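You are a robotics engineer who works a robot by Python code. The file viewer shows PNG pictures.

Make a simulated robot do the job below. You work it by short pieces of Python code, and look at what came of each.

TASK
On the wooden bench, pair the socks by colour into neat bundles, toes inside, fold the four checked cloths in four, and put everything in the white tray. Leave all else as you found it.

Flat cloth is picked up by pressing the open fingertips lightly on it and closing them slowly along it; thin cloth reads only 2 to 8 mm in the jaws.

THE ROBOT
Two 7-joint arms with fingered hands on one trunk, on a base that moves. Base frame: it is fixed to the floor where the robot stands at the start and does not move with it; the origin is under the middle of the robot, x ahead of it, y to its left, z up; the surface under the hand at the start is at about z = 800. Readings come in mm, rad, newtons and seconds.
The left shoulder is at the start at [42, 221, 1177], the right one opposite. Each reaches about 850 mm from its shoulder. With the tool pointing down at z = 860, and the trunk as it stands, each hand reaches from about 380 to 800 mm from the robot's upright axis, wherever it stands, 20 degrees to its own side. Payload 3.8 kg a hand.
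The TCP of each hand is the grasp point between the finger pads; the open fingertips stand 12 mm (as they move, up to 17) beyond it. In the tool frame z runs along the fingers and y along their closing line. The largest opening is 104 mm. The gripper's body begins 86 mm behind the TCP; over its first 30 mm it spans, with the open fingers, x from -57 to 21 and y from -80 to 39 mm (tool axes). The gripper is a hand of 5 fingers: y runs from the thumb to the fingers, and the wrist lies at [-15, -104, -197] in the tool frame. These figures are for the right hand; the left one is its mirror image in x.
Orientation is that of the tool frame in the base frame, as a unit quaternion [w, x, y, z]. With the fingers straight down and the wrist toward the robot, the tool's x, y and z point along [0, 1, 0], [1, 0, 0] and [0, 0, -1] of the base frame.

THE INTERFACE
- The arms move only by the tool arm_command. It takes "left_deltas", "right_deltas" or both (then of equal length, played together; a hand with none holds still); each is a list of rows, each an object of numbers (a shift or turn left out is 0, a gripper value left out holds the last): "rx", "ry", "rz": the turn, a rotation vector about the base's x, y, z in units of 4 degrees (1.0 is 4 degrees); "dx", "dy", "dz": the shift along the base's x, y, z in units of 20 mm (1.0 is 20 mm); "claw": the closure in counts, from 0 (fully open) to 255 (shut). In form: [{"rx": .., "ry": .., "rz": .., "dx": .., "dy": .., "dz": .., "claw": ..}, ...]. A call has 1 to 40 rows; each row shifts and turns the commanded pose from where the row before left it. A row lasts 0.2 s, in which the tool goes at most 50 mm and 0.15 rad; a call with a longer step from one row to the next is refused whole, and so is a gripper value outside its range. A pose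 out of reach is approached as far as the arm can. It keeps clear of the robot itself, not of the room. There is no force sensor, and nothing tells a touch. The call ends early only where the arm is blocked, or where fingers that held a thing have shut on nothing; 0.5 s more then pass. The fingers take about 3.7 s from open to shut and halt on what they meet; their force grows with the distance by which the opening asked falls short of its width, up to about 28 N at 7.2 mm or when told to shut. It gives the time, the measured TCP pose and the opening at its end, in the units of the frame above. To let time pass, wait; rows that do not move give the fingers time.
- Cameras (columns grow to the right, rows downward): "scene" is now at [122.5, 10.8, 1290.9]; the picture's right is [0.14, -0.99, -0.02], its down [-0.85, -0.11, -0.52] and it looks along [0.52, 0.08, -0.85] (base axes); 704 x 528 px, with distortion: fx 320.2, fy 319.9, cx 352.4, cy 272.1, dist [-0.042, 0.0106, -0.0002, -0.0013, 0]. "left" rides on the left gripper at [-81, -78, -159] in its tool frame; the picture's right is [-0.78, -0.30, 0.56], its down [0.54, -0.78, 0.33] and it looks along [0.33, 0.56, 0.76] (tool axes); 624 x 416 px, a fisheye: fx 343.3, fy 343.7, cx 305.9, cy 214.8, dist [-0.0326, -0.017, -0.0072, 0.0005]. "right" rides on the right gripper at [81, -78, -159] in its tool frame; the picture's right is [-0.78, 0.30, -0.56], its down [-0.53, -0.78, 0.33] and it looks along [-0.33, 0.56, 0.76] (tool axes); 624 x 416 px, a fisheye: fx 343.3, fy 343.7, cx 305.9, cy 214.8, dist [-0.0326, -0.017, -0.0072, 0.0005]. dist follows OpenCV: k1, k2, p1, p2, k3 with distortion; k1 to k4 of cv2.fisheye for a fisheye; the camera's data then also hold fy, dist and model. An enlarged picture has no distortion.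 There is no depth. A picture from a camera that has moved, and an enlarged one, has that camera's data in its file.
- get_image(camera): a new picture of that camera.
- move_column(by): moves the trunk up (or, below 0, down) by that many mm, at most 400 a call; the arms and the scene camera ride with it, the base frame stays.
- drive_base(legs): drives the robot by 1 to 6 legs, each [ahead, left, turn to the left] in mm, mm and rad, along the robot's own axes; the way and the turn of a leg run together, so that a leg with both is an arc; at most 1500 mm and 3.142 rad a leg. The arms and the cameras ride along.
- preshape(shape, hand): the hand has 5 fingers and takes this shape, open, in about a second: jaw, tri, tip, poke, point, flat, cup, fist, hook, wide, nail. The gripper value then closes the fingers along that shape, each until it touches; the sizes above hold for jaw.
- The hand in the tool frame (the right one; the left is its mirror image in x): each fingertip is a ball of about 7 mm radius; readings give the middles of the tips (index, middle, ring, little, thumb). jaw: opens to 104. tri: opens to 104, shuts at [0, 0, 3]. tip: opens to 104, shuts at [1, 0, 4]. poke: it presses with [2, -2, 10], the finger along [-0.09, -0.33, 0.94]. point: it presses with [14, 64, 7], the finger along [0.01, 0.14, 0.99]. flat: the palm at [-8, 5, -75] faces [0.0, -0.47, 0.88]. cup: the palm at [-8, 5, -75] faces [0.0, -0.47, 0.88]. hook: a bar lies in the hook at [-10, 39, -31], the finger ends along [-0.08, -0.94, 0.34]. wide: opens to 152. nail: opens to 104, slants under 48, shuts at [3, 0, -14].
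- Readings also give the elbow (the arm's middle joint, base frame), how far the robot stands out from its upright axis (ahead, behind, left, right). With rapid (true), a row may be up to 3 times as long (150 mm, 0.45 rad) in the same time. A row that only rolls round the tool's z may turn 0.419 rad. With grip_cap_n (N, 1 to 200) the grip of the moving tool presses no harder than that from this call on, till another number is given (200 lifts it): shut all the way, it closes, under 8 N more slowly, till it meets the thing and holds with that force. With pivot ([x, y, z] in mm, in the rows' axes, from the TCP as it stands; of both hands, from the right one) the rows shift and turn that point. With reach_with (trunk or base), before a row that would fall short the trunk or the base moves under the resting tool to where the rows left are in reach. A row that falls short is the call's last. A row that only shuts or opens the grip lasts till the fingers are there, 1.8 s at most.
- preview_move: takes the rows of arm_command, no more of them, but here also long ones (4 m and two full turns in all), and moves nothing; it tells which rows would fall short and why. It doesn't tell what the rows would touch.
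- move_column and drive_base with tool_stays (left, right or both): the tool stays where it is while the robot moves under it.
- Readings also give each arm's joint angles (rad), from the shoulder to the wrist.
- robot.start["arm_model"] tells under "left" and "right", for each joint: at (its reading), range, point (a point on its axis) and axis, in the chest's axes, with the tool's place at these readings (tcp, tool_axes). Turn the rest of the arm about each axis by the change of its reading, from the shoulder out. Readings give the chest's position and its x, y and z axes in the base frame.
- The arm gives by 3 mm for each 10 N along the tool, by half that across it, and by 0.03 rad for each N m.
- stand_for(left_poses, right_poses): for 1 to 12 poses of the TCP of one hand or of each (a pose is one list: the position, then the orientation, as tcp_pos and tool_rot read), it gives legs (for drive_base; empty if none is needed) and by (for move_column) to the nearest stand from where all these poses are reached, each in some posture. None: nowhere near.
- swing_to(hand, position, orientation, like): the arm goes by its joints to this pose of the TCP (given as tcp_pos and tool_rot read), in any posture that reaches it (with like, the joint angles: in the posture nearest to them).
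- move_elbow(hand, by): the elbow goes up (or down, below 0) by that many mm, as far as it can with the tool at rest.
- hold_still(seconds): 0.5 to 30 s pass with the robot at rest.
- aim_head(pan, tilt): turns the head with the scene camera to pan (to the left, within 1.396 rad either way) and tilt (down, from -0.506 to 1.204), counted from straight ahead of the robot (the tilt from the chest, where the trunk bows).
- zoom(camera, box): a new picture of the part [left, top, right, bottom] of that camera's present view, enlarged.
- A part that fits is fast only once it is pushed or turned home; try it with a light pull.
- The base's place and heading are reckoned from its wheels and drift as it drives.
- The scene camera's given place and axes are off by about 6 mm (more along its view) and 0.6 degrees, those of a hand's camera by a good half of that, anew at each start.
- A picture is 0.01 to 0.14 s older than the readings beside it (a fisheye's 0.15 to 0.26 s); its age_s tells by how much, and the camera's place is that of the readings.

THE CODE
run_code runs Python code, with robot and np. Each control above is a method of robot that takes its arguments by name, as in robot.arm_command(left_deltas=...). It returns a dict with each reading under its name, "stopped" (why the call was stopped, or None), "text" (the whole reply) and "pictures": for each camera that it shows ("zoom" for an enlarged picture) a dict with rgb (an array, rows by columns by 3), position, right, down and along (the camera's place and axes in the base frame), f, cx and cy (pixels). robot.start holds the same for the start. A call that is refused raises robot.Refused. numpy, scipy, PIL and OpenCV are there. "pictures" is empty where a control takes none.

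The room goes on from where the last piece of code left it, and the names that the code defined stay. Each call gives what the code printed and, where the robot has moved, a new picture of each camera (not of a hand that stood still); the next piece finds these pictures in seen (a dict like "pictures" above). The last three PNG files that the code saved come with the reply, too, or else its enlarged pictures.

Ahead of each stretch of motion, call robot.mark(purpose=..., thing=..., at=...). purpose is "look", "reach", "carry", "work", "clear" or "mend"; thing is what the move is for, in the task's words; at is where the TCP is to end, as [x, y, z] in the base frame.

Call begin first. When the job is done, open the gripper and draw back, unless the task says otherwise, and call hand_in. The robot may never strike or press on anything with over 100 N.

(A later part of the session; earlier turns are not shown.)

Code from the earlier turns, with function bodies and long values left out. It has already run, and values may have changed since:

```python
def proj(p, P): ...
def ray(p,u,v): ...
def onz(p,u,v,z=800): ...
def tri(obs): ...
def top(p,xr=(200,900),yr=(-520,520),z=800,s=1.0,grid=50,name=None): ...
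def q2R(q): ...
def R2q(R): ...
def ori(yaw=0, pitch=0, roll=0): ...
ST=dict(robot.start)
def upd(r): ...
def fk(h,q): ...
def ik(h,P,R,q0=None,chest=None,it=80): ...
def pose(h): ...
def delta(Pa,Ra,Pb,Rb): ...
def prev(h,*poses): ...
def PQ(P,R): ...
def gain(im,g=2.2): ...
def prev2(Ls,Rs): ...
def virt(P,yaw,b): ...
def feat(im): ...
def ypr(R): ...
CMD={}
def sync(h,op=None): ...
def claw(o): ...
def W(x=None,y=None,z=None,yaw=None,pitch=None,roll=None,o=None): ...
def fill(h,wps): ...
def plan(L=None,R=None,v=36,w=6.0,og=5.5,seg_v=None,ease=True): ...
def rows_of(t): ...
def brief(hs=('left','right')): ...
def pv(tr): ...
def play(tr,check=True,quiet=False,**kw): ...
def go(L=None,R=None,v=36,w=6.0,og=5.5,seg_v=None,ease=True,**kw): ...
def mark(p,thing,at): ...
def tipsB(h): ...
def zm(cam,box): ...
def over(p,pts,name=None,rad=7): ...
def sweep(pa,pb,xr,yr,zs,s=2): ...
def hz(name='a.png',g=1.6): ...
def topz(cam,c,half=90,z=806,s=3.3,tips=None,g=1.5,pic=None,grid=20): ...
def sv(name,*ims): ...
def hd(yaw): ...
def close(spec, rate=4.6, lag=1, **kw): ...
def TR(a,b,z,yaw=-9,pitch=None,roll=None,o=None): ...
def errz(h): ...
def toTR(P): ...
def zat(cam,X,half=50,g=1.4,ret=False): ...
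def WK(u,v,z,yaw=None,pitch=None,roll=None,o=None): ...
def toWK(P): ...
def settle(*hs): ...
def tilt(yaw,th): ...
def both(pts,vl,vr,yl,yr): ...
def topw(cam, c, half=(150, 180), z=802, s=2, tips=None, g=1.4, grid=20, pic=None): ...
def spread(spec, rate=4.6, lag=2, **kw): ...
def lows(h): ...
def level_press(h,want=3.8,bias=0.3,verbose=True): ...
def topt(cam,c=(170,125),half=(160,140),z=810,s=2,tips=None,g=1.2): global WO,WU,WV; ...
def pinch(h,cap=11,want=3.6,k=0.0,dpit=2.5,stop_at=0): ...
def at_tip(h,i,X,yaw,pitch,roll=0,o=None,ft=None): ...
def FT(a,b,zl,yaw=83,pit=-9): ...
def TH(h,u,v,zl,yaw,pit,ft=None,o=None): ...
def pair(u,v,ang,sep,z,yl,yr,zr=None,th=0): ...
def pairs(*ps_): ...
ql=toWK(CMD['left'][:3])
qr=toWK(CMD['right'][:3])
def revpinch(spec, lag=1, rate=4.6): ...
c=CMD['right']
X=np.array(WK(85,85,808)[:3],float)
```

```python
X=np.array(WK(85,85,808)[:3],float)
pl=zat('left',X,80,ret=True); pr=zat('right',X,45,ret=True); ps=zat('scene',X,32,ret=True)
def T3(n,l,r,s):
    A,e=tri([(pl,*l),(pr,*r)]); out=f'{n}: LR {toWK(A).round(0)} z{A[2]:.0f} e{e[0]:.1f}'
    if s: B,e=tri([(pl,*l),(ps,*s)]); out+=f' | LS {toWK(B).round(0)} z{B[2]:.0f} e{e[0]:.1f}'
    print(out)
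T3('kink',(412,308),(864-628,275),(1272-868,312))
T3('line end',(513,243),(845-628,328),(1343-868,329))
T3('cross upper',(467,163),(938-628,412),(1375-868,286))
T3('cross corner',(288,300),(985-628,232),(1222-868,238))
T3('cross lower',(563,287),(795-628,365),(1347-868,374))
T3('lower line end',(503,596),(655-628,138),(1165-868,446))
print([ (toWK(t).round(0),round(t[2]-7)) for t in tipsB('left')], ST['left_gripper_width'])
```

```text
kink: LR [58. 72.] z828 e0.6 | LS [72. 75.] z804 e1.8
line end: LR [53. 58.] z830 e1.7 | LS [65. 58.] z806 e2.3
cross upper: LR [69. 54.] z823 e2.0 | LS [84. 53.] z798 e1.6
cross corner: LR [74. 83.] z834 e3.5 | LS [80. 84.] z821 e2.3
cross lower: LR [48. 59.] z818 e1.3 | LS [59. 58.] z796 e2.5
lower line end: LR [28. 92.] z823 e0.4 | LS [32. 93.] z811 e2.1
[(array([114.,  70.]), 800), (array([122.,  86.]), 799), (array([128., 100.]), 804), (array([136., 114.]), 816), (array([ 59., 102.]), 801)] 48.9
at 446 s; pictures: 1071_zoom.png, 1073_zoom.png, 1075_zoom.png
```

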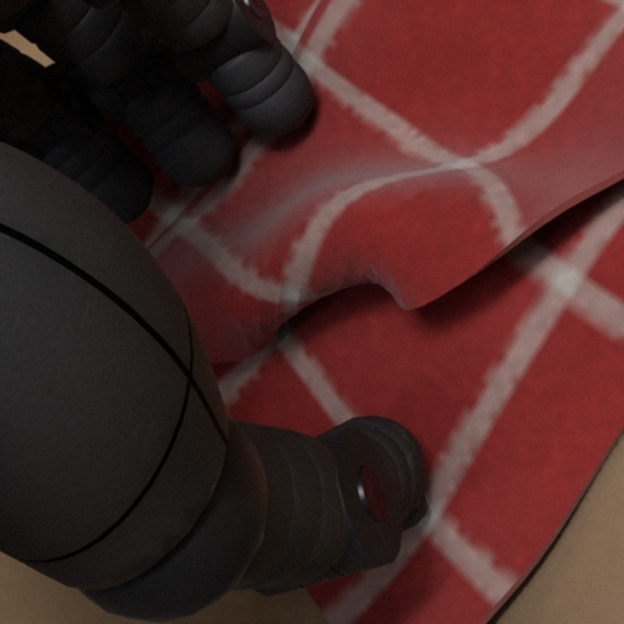

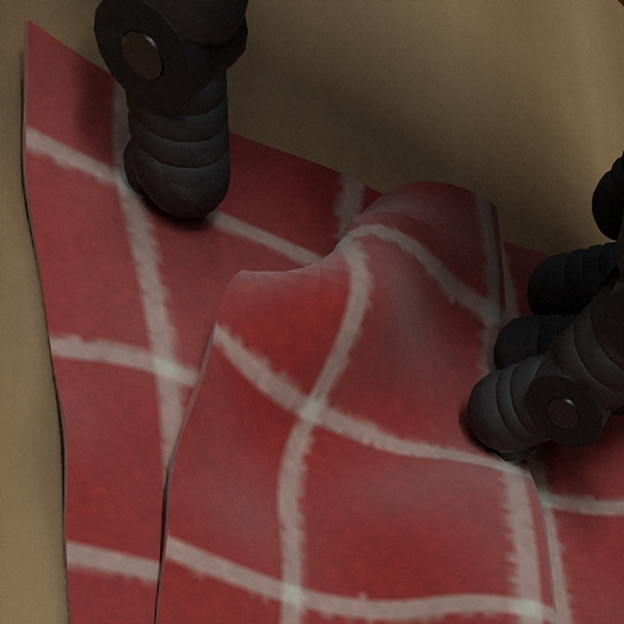

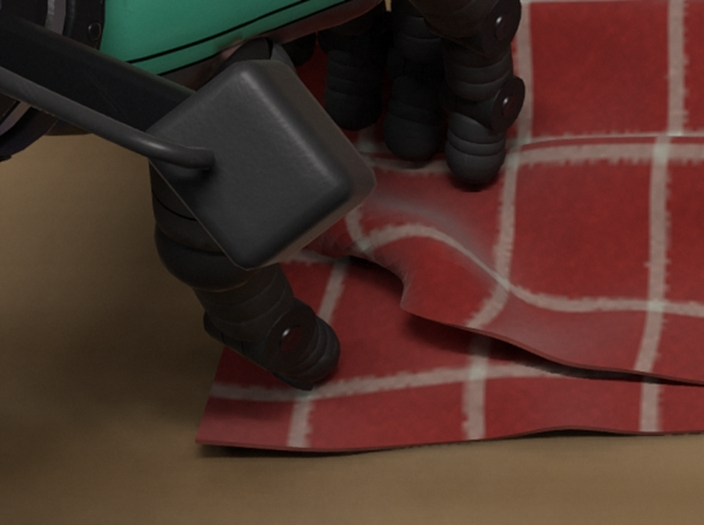

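```python
mark('mend','red cloth',WK(66,58,814))
c=CMD['left']; ftL=np.array([0,-23,3.2]); ftRi=np.array(ST['right_fingertips'])[0]
def IX(h,u,v,zl,yaw,pit,ft,o=None): return at_tip(h,0,WK(u,v,zl+7),yaw,pit,o=o,ft=ft)
go(L=[W(z=c[2]+24),TH('left',42,64,824,-22,6,ftL,32),TH('left',42,64,803.5,-22,6,ftL,32)],
   R=[WK(110,-100,868,58,-3),IX('right',142,-18,830,70,-8,ftRi),IX('right',142,-18,808,70,-8,ftRi)],v=16,seg_v=[14,18,10])
go(R=[IX('right',142,-18,801.5,70,-8,ftRi)],v=5,quiet=True)
print(errz('left'),errz('right'),lows('right'))
X=np.array(WK(75,70,808)[:3],float)
sv('a.png',zat('left',X,90,2.0),zat('right',X,70,1.9))
sv('b.png',topw('left',(90,60),half=(70,80),z=806,s=4,tips=tipsB('left')))
```

```text
t 448.1 rows 10 wall 8.4
left tcp [545.2  48.9 816.3] ypr [-22.    6.1   0. ] err [-1.4 -0.   0.2] w 32.1 elb [ 303.  402. 1075.] q [ 1.02  1.04 -1.41  2.11  0.4  -0.96  1.12]
    tips y [ 22.2  21.9  23.8 -23.2] z [4.1 4.3 0.3 3. ] low [807.6 807.4 811.5 803.8]
right tcp [608.2 -69.1 822.6] ypr [69.9 -7.8  0. ] err [ 0.5 -0.  -0.7] w 51.6 elb [ 344. -337. 1124.] q [ 1.52  0.26 -1.77  1.12  1.83 -0.85 -0.62]
    tips y [ 31.8  33.1  33.9 -33.9] z [3.9 3.9 0.3 3.1] low [807.4 807.2 810.7 817.1]
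0.6133752796655472 0.7122499213777473 [802.37982184 802.19587629 805.64616155 817.72992693 811.9678911 ]
at 449 s; pictures: scene, right, left, a.png, b.png
```

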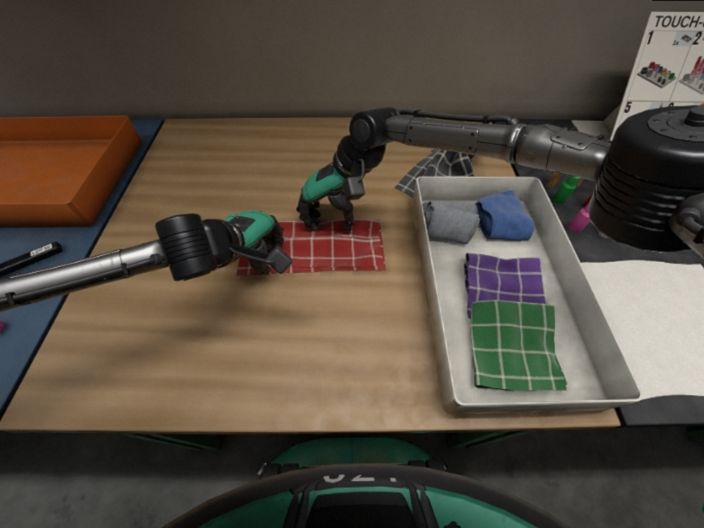

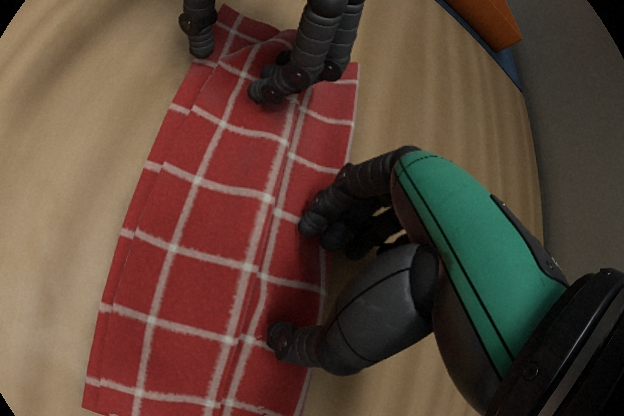

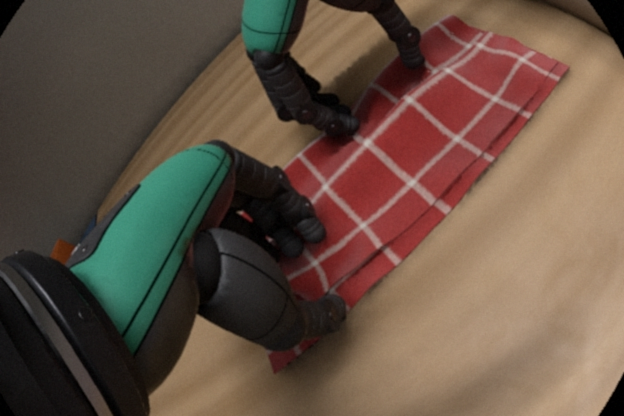

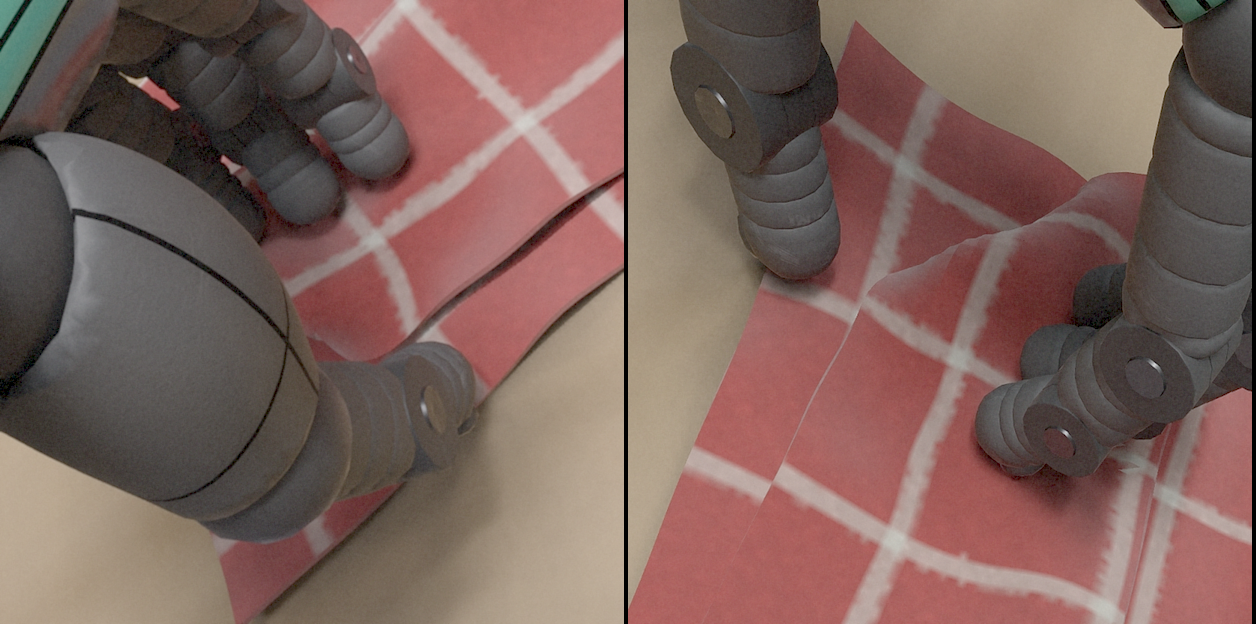

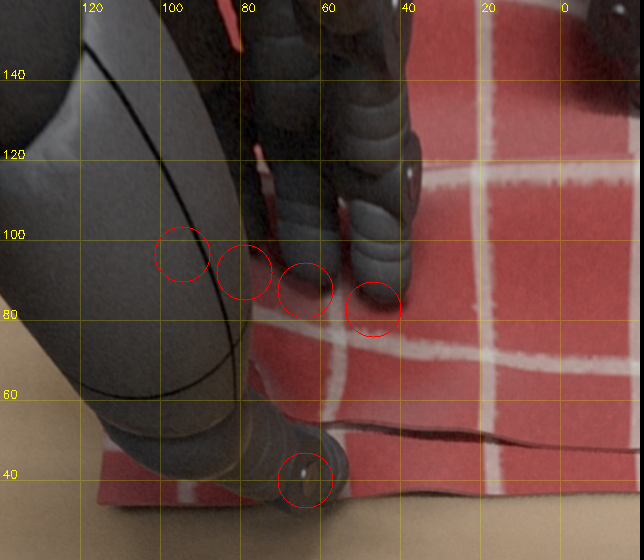

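```python
ftL=np.array([0,-23.2,3.0])
c=CMD['left']; cr=CMD['right']
go(L=[W(z=c[2]+24),TH('left',72,86,830,-48,12,ftL)],R=[W(z=cr[2]+20),IX('right',142,-72,822,70,-8,ftRi)],v=16)
X=np.array(WK(80,85,808)[:3],float)
sv('a.png',zat('left',X,80,2.0),zat('right',X,50,1.9))
sv('b.png',topw('left',(90,70),half=(70,70),z=808,s=4,tips=tipsB('left')),topw('scene',(90,70),half=(70,70),z=808,s=4,tips=tipsB('left')))
```

```text
t 451.0 rows 8 wall 4.8
left tcp [572.5  57.9 845.8] ypr [-48.2  12.    0.3] err [-0.8 -0.6  1. ] w 32.1 elb [ 293.  423. 1111.] q [ 1.18  1.16 -1.49  1.98  0.97 -0.48  0.34]
    tips y [ 22.2  22.8  23.8 -23.7] z [4.1 3.6 0.3 3. ] low [839.4 840.1 843.6 830.9]
right tcp [ 600.5 -122.4  836.9] ypr [69.9 -7.8 -0.1] err [ 0.5  0.1 -0.4] w 52.4 elb [ 327. -381. 1134.] q [ 1.54  0.42 -1.75  1.25  1.84 -0.88 -0.67]
    tips y [ 33.1  33.1  33.9 -33.9] z [4.9 3.9 0.3 3.1] low [820.5 821.6 825.1 831.4]
at 451 s; pictures: scene, right, left, a.png, b.png
```

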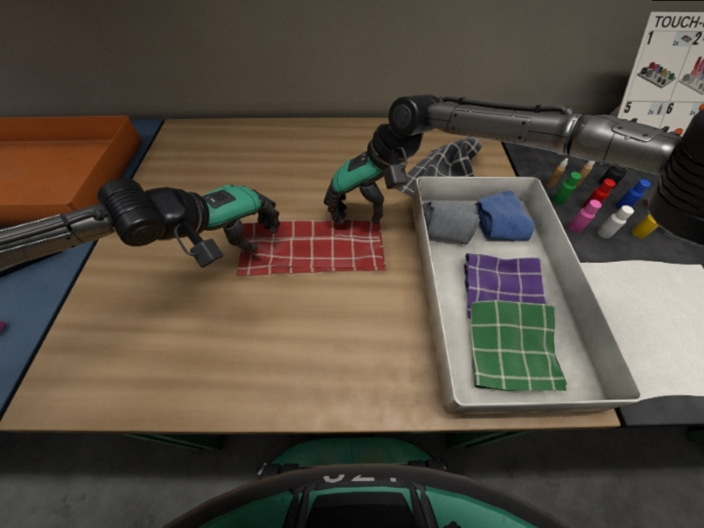

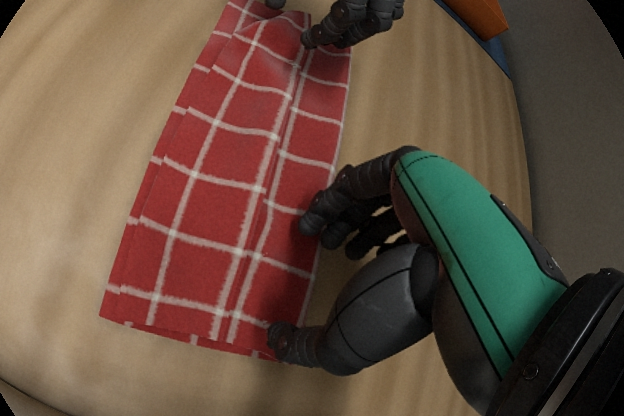

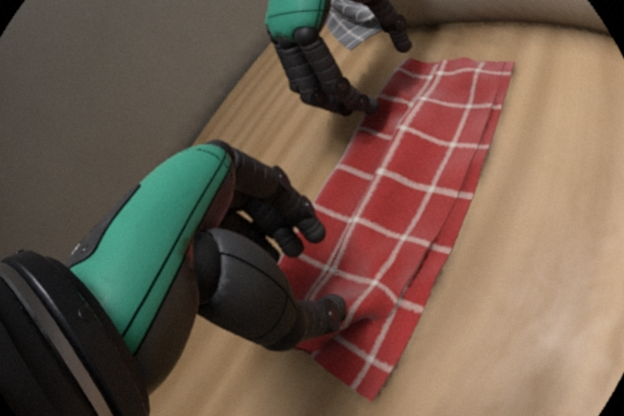

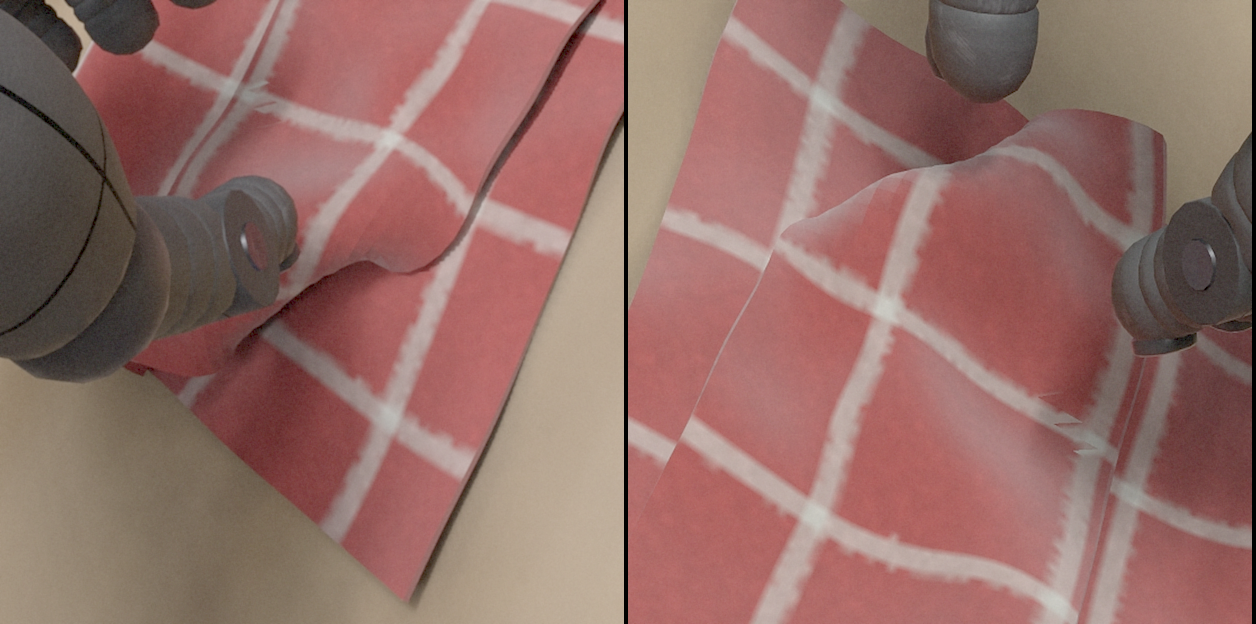

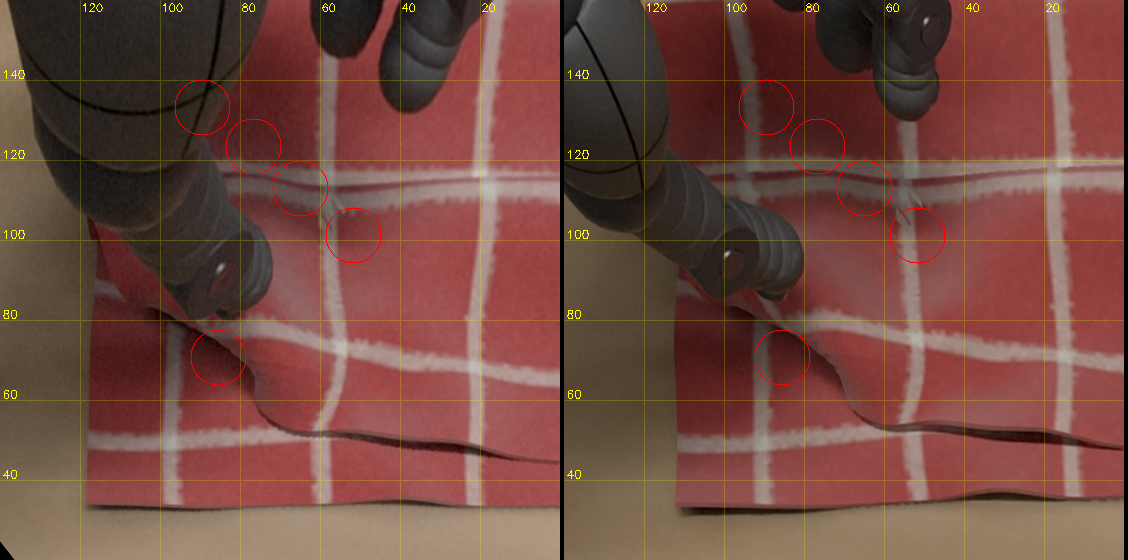

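```python
go(L=[TH('left',81,87,818,-48,12,ftL),TH('left',82,86,807,-48,12,ftL)],R=[IX('right',142,-72,808,70,-8,ftRi),IX('right',142,-72,799.5,70,-8,ftRi)],v=8)
go(L=[TH('left',104,60,806,-48,12,ftL)],v=7)
print(errz('left'),errz('right'))
X=np.array(WK(90,80,808)[:3],float)
sv('a.png',zat('left',X,90,2.0),zat('right',X,50,1.9))
sv('b.png',topw('left',(90,70),half=(70,70),z=805,s=4,tips=tipsB('left')),topw('scene',(90,70),half=(70,70),z=805,s=4,tips=tipsB('left')))
```

```text
t 452.4 rows 5 wall 3.9
left tcp [581.8  57.1 822. ] ypr [-48.1  12.    0.3] err [-1.4  0.1  0.2] w 32.1 elb [ 302.  414. 1104.] q [ 1.18  1.11 -1.54  1.9   0.95 -0.42  0.34]
    tips y [ 22.2  22.8  23.8 -23.7] z [4.1 3.6 0.3 3. ] low [815.6 816.3 819.8 807.1]
right tcp [ 600.5 -121.   817. ] ypr [69.9 -7.5 -0.2] err [0.5 1.5 2.2] w 52.1 elb [ 329. -377. 1126.] q [ 1.52  0.4  -1.78  1.22  1.86 -0.84 -0.7 ]
    tips y [ 32.7  33.   33.9 -33.9] z [2.8 3.1 0.3 3.1] low [802.9 802.6 805.3 811.4]
t 454.0 rows 6 wall 6.3
left tcp [599.8  28.2 822.1] ypr [-48.1  12.    0.3] err [-1.5  0.   1.3] w 32.1 elb [ 323.  392. 1093.] q [ 1.19  1.   -1.52  1.82  0.93 -0.46  0.36]
    tips y [ 22.2  22.8  23.8 -23.7] z [4.1 3.6 0.3 3. ] low [815.7 816.4 819.9 807.2]
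1.3420059708265626 2.5122499213778156
at 454 s; pictures: scene, right, left, a.png, b.png
```

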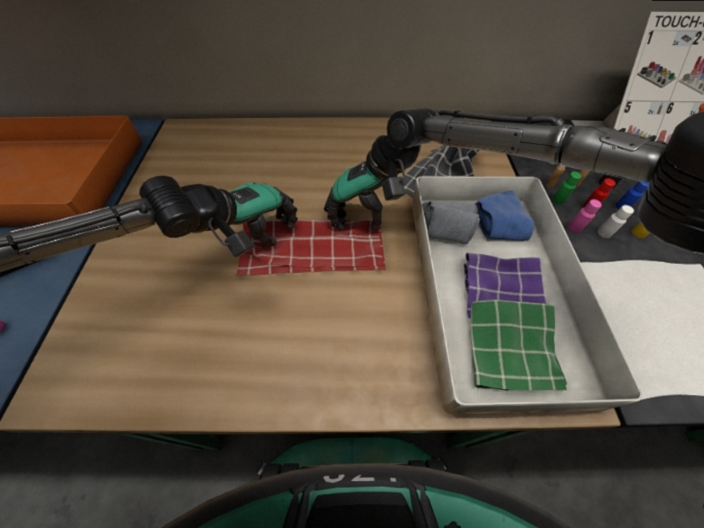

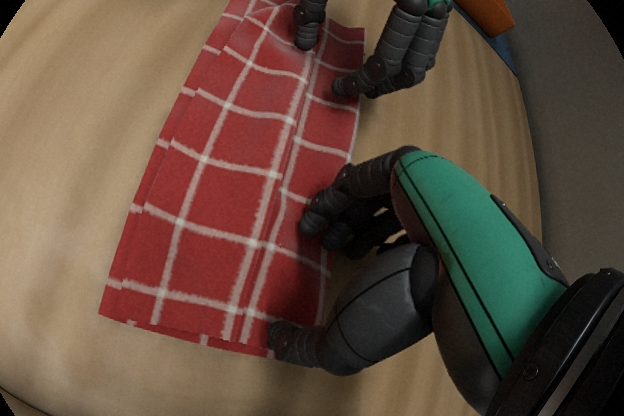

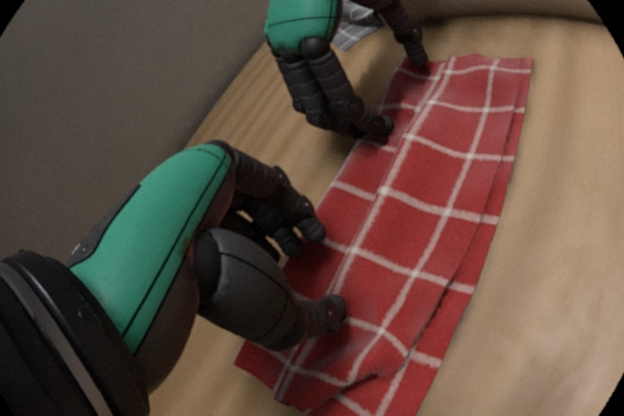

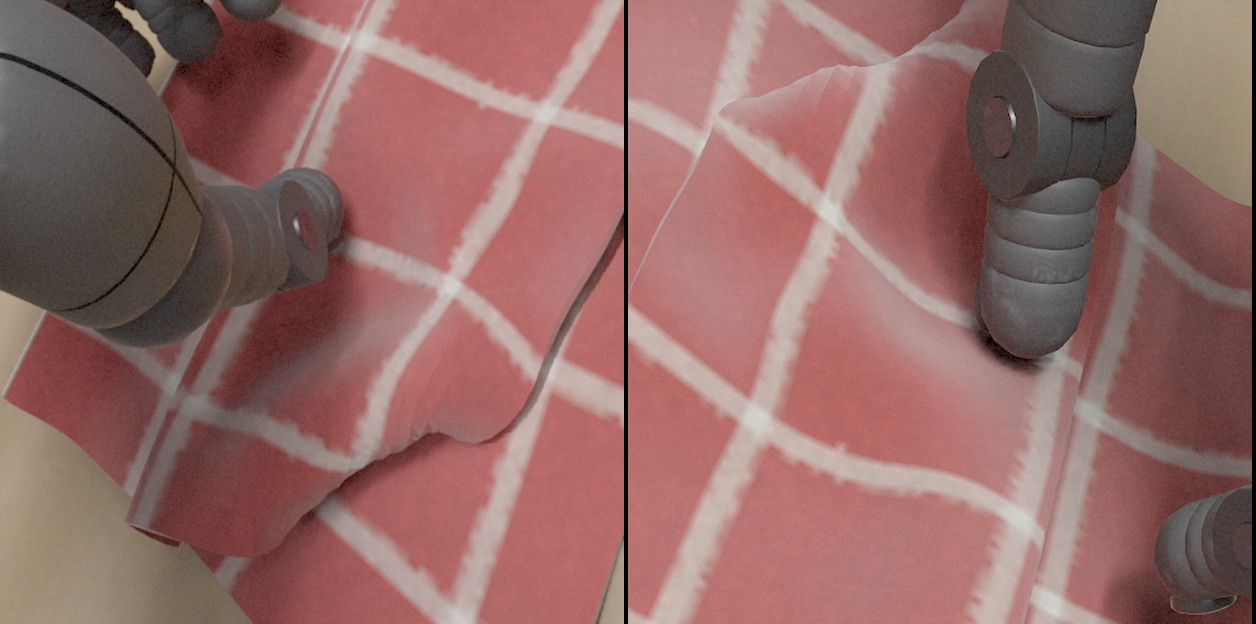

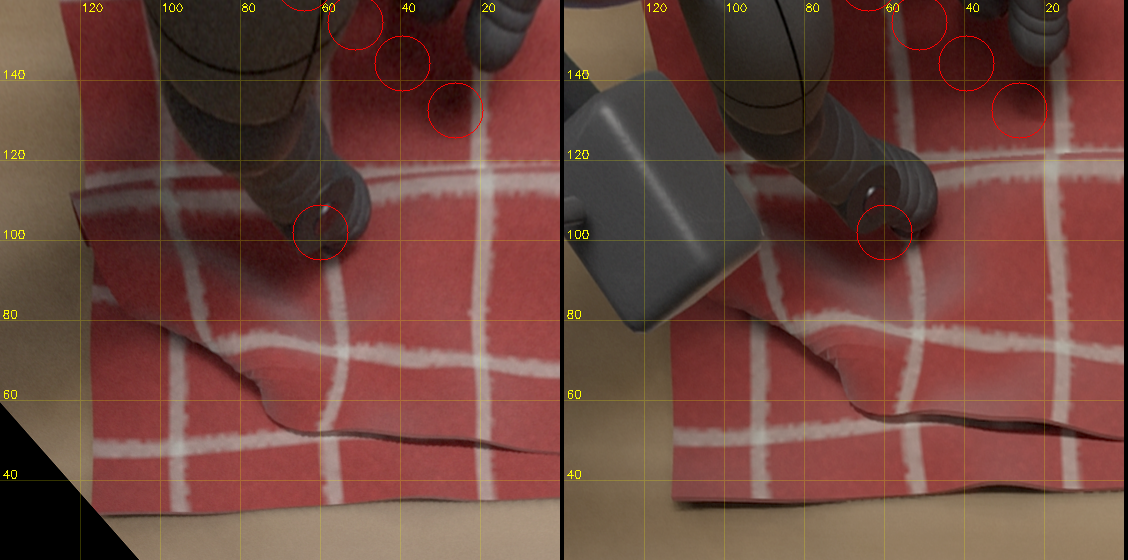

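```python
c=CMD['left']
go(L=[W(z=c[2]+20,pitch=10),TH('left',45,108,824,-41,3,ftL),TH('left',45,108,808,-41,3,ftL),TH('left',45,108,798,-41,3,ftL)],v=16,seg_v=[14,22,12,6])
print(errz('left'),lows('left'))
X=np.array(WK(80,85,808)[:3],float)
sv('a.png',zat('left',X,90,2.0),zat('scene',X,32,1.9))
sv('b.png',topw('left',(90,70),half=(70,70),z=805,s=4,tips=tipsB('left')))
```

```text
t 456.3 rows 9 wall 9.4
left tcp [551.3  85.3 811.9] ypr [-40.9   3.2   0.1] err [-1.  -0.1  2.7] w 32.1 elb [ 292.  424. 1111.] q [ 1.2   1.17 -1.55  2.    0.85 -0.62  0.54]
    tips y [ 22.2  22.8  23.8 -23.7] z [4.1 3.6 0.3 3. ] low [802.  802.6 805.9 800.6]
2.689917210899921 [802.03015746 802.58143324 805.94865938 817.95852603 800.58991419]
at 456 s; pictures: scene, left, a.png, b.png
```

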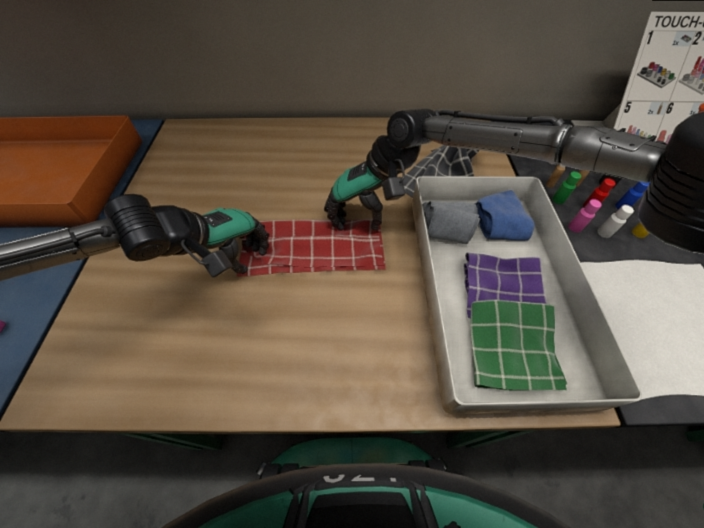

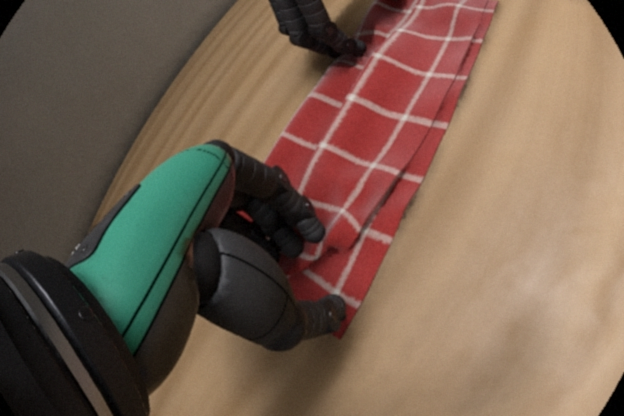

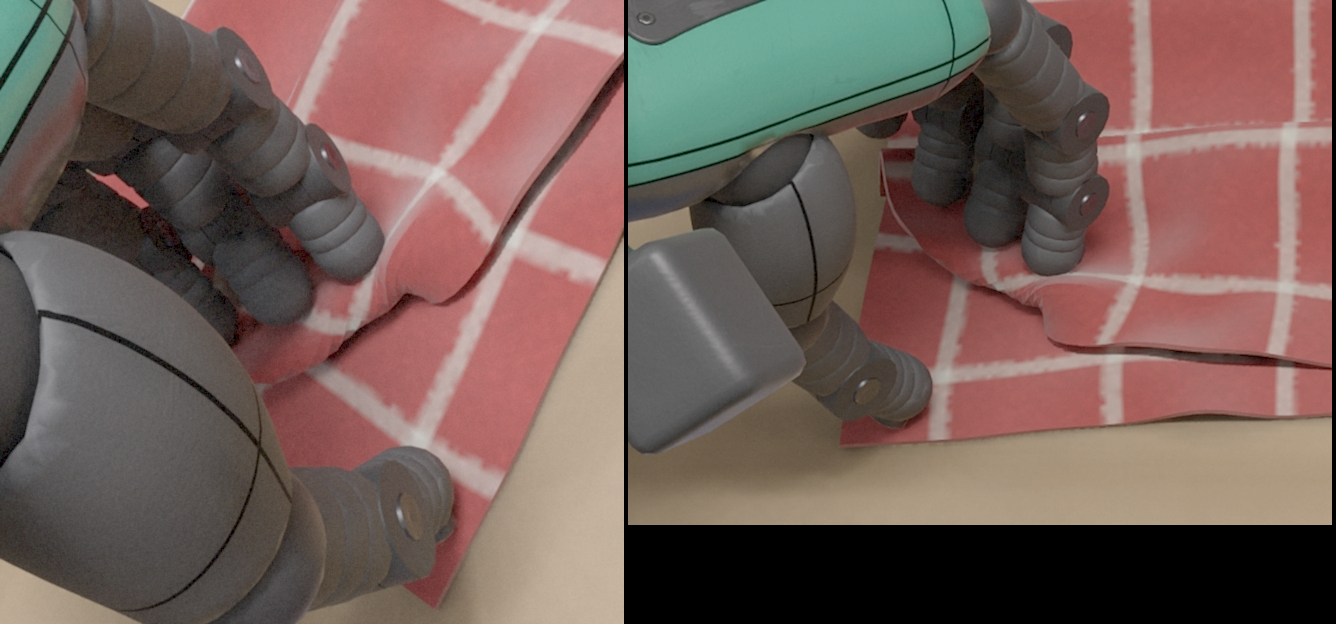

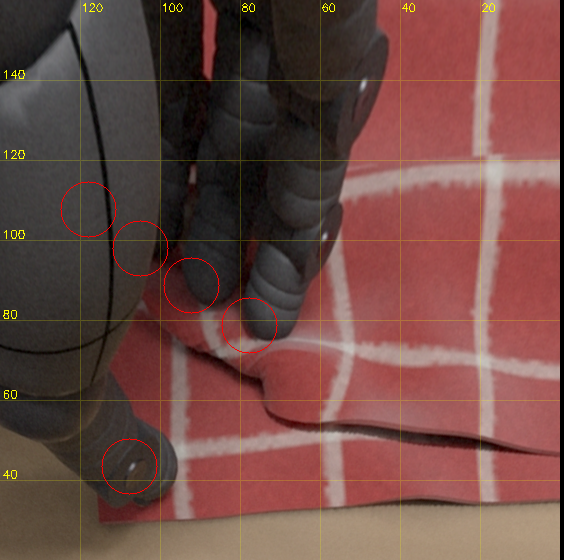

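```python
c=CMD['left'].copy(); rows=[c.copy()]; n=8
for i in range(1,n+2):
    d=c.copy(); d[6]=32+(66-32)*min(1,i/n); f=np.clip((i-1)/n,0,1)
    d[:3]=c[:3]+hd(c[3])*0.5*34*f; d[4]=c[4]-1.4*min(1,i/5); d[2]=c[2]-0.2*f; rows.append(d)
play({'left':np.array(rows)})
X=np.array(WK(90,80,808)[:3],float)
sv('a.png',zat('left',X,100,2.0),zat('scene',X,32,1.9))
sv('b.png',topw('left',(90,70),half=(70,70),z=805,s=4,tips=tipsB('left')))
```

```text
t 458.6 rows 9 wall 10.1
left tcp [563.7  74.5 811.3] ypr [-41.    1.6   0. ] err [-1.4  0.3  2.3] w 64.0 elb [ 307.  411. 1106.] q [ 1.22  1.1  -1.55  1.94  0.91 -0.66  0.5 ]
    tips y [ 35.9  37.4  36.3 -38.6] z [ 3.3  3.7 -0.3  3.9] low [802.  801.7 805.6 799.3]
at 459 s; pictures: scene, left, a.png, b.png
```

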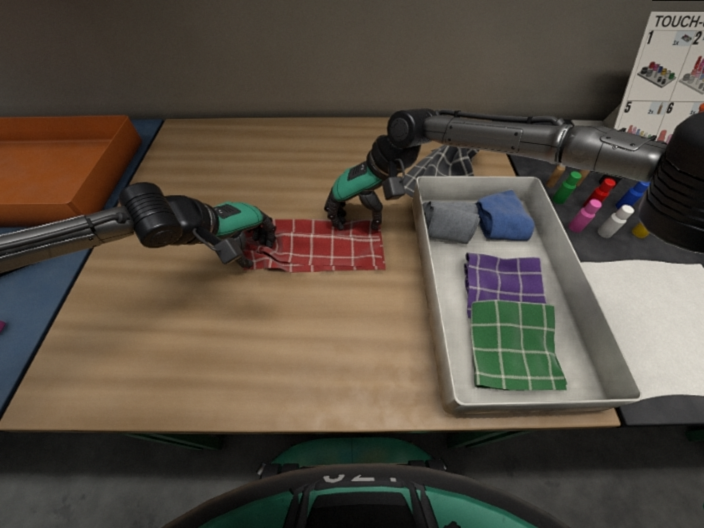

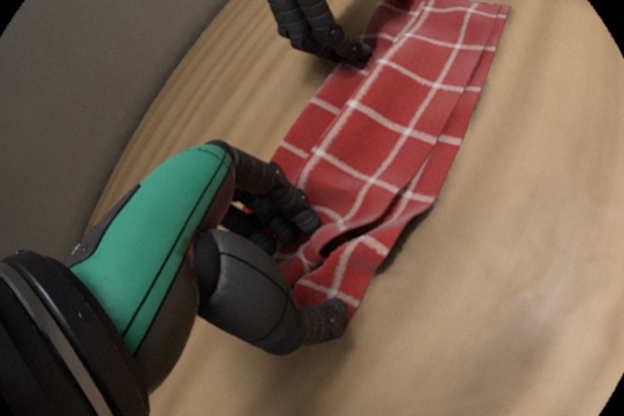

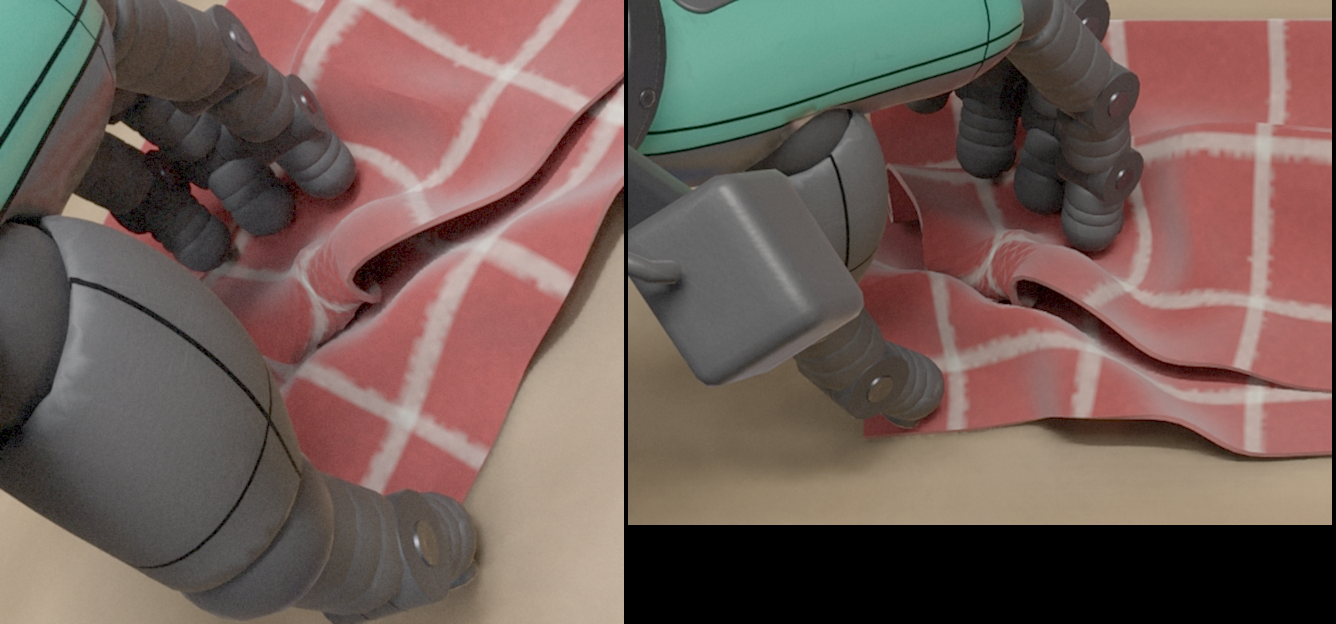

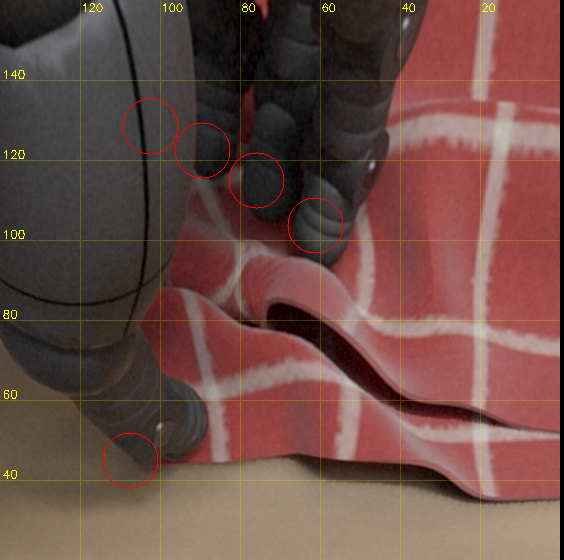

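```python
c=CMD['left'].copy(); e=c[:3]-hd(c[3])*18
go(L=[W(e[0],e[1],c[2])],v=6)
go(L=[W(z=c[2]+14),W(e[0]-12,e[1]+5,c[2]+38,-25,6,0,44)],v=14)
X=np.array(WK(85,80,808)[:3],float)
sv('a.png',zat('left',X,100,2.0),zat('scene',X,36,1.9))
sv('b.png',topw('left',(90,60),half=(75,80),z=805,s=4,tips=tipsB('left')),zat('right',X,55,1.9))
```

```text
t 460.2 rows 4 wall 5.0
left tcp [550.3  85.5 810.6] ypr [-41.    1.7  -0. ] err [-1.3 -0.5  1.6] w 36.2 elb [ 294.  422. 1110.] q [ 1.2   1.16 -1.55  2.    0.88 -0.65  0.52]
    tips y [ 24.4  23.2  18.1 -26.9] z [3.7 4.4 1.8 1.8] low [800.6 799.9 802.3 801. ]
t 461.8 rows 6 wall 5.1
left tcp [538.2  90.9 848.7] ypr [-24.9   6.1  -0.1] err [-1.4 -0.1  1.7] w 44.0 elb [ 275.  435. 1115.] q [ 1.13  1.24 -1.45  2.2   0.55 -0.85  1.01]
    tips y [ 28.8  28.9  30.2 -29. ] z [4.  3.8 1.2 2.5] low [840.8 841.  843.7 836.1]
at 462 s; pictures: scene, left, a.png, b.png
```

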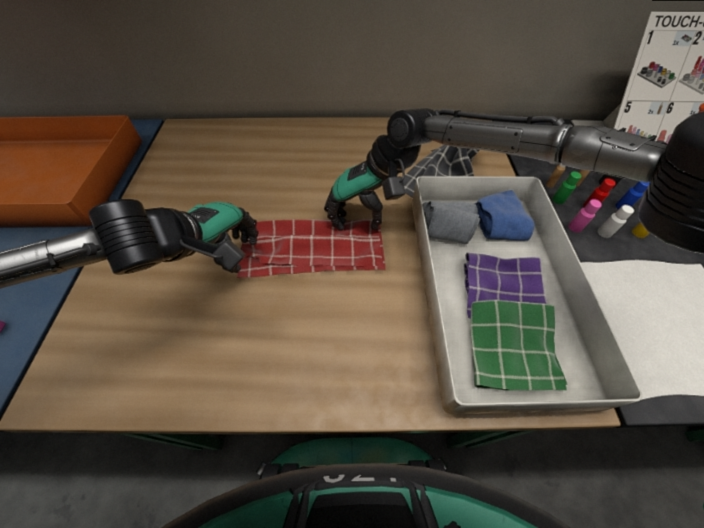

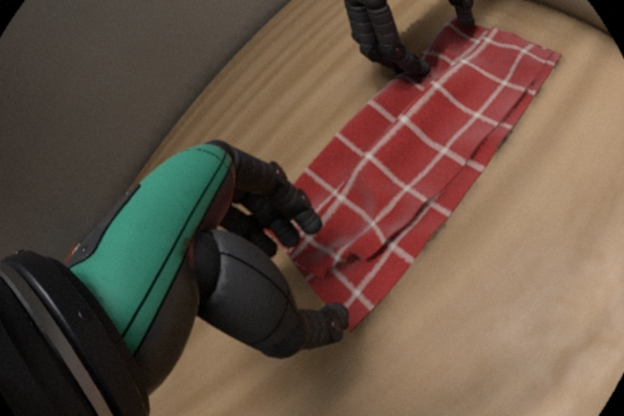

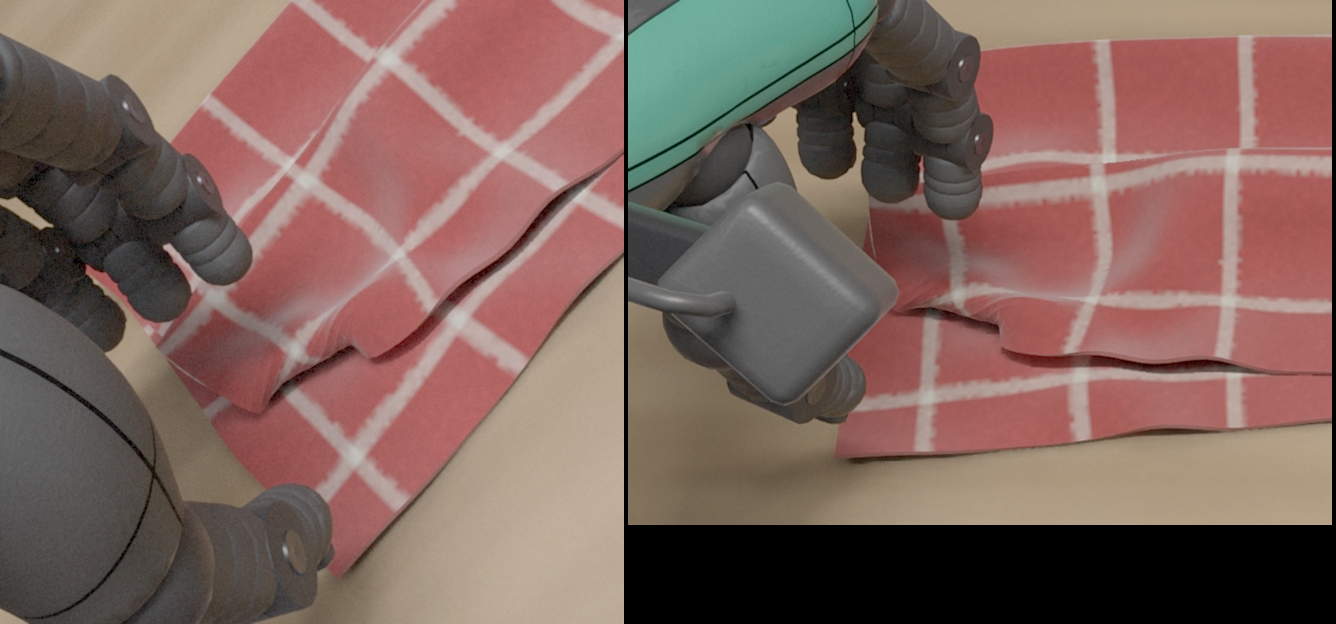

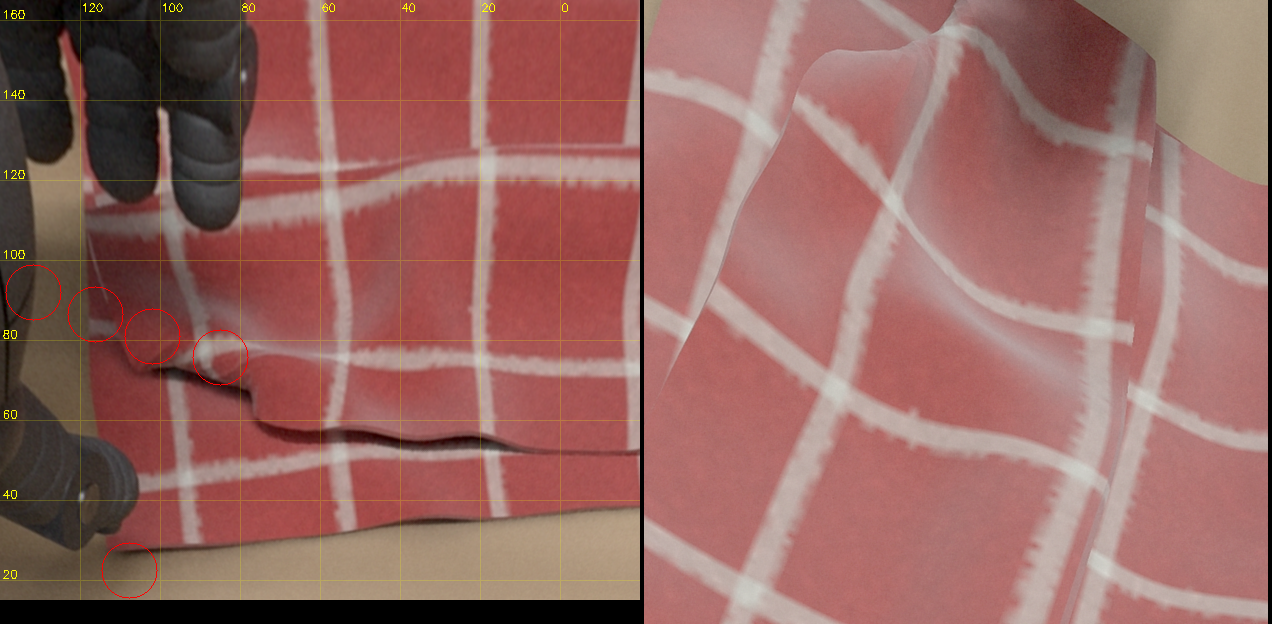

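```python
ftL=np.array([0,-29,2.8])
go(L=[TH('left',89,68,826,-14,1.0,ftL),TH('left',89,68,808,-14,1.0,ftL),TH('left',89,68,798.5,-14,0.6,ftL)],v=16,seg_v=[20,12,6])
print(errz('left'),lows('left'))
c=CMD['left'].copy(); rows=[c.copy()]; n=8
for i in range(1,n+2):
    d=c.copy(); d[6]=44+32*min(1,i/n); f=np.clip((i-1)/n,0,1)
    d[:3]=c[:3]-hd(c[3])*0.5*32*f; d[4]=c[4]-0.3*f; rows.append(d)
play({'left':np.array(rows)})
X=np.array(WK(85,70,808)[:3],float)
sv('a.png',zat('left',X,110,2.0),zat('right',X,65,1.9))
sv('b.png',topw('scene',(110,-20),half=(100,180),z=806,s=2.4),topw('left',(90,60),half=(75,80),z=805,s=3.2,tips=tipsB('left')))
```

```text
t 463.6 rows 8 wall 5.1
left tcp [599.2  47.7 810.5] ypr [-13.9   1.   -0. ] err [-1.7  0.1  1.9] w 45.1 elb [ 340.  368. 1077.] q [ 1.16  0.89 -1.46  1.87  0.57 -1.02  1.12]
    tips y [ 28.8  28.9  30.2 -30.2] z [4.  3.8 1.2 3.4] low [800.  800.2 802.8 799.6]
1.8964717864054137 [800.00031785 800.18872288 802.79906928 816.42430346 799.58130732]
t 465.9 rows 9 wall 7.7
left tcp [584.   51.2 810.5] ypr [-14.    0.5  -0.1] err [-1.4 -0.3  1.9] w 79.1 elb [ 333.  375. 1078.] q [ 1.14  0.92 -1.46  1.92  0.56 -1.04  1.14]
    tips y [ 44.3  45.5  46.  -46. ] z [ 4.4  4.  -0.3  3.3] low [799.5 799.9 804.2 799.8]
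at 466 s; pictures: scene, left, a.png, b.png
```

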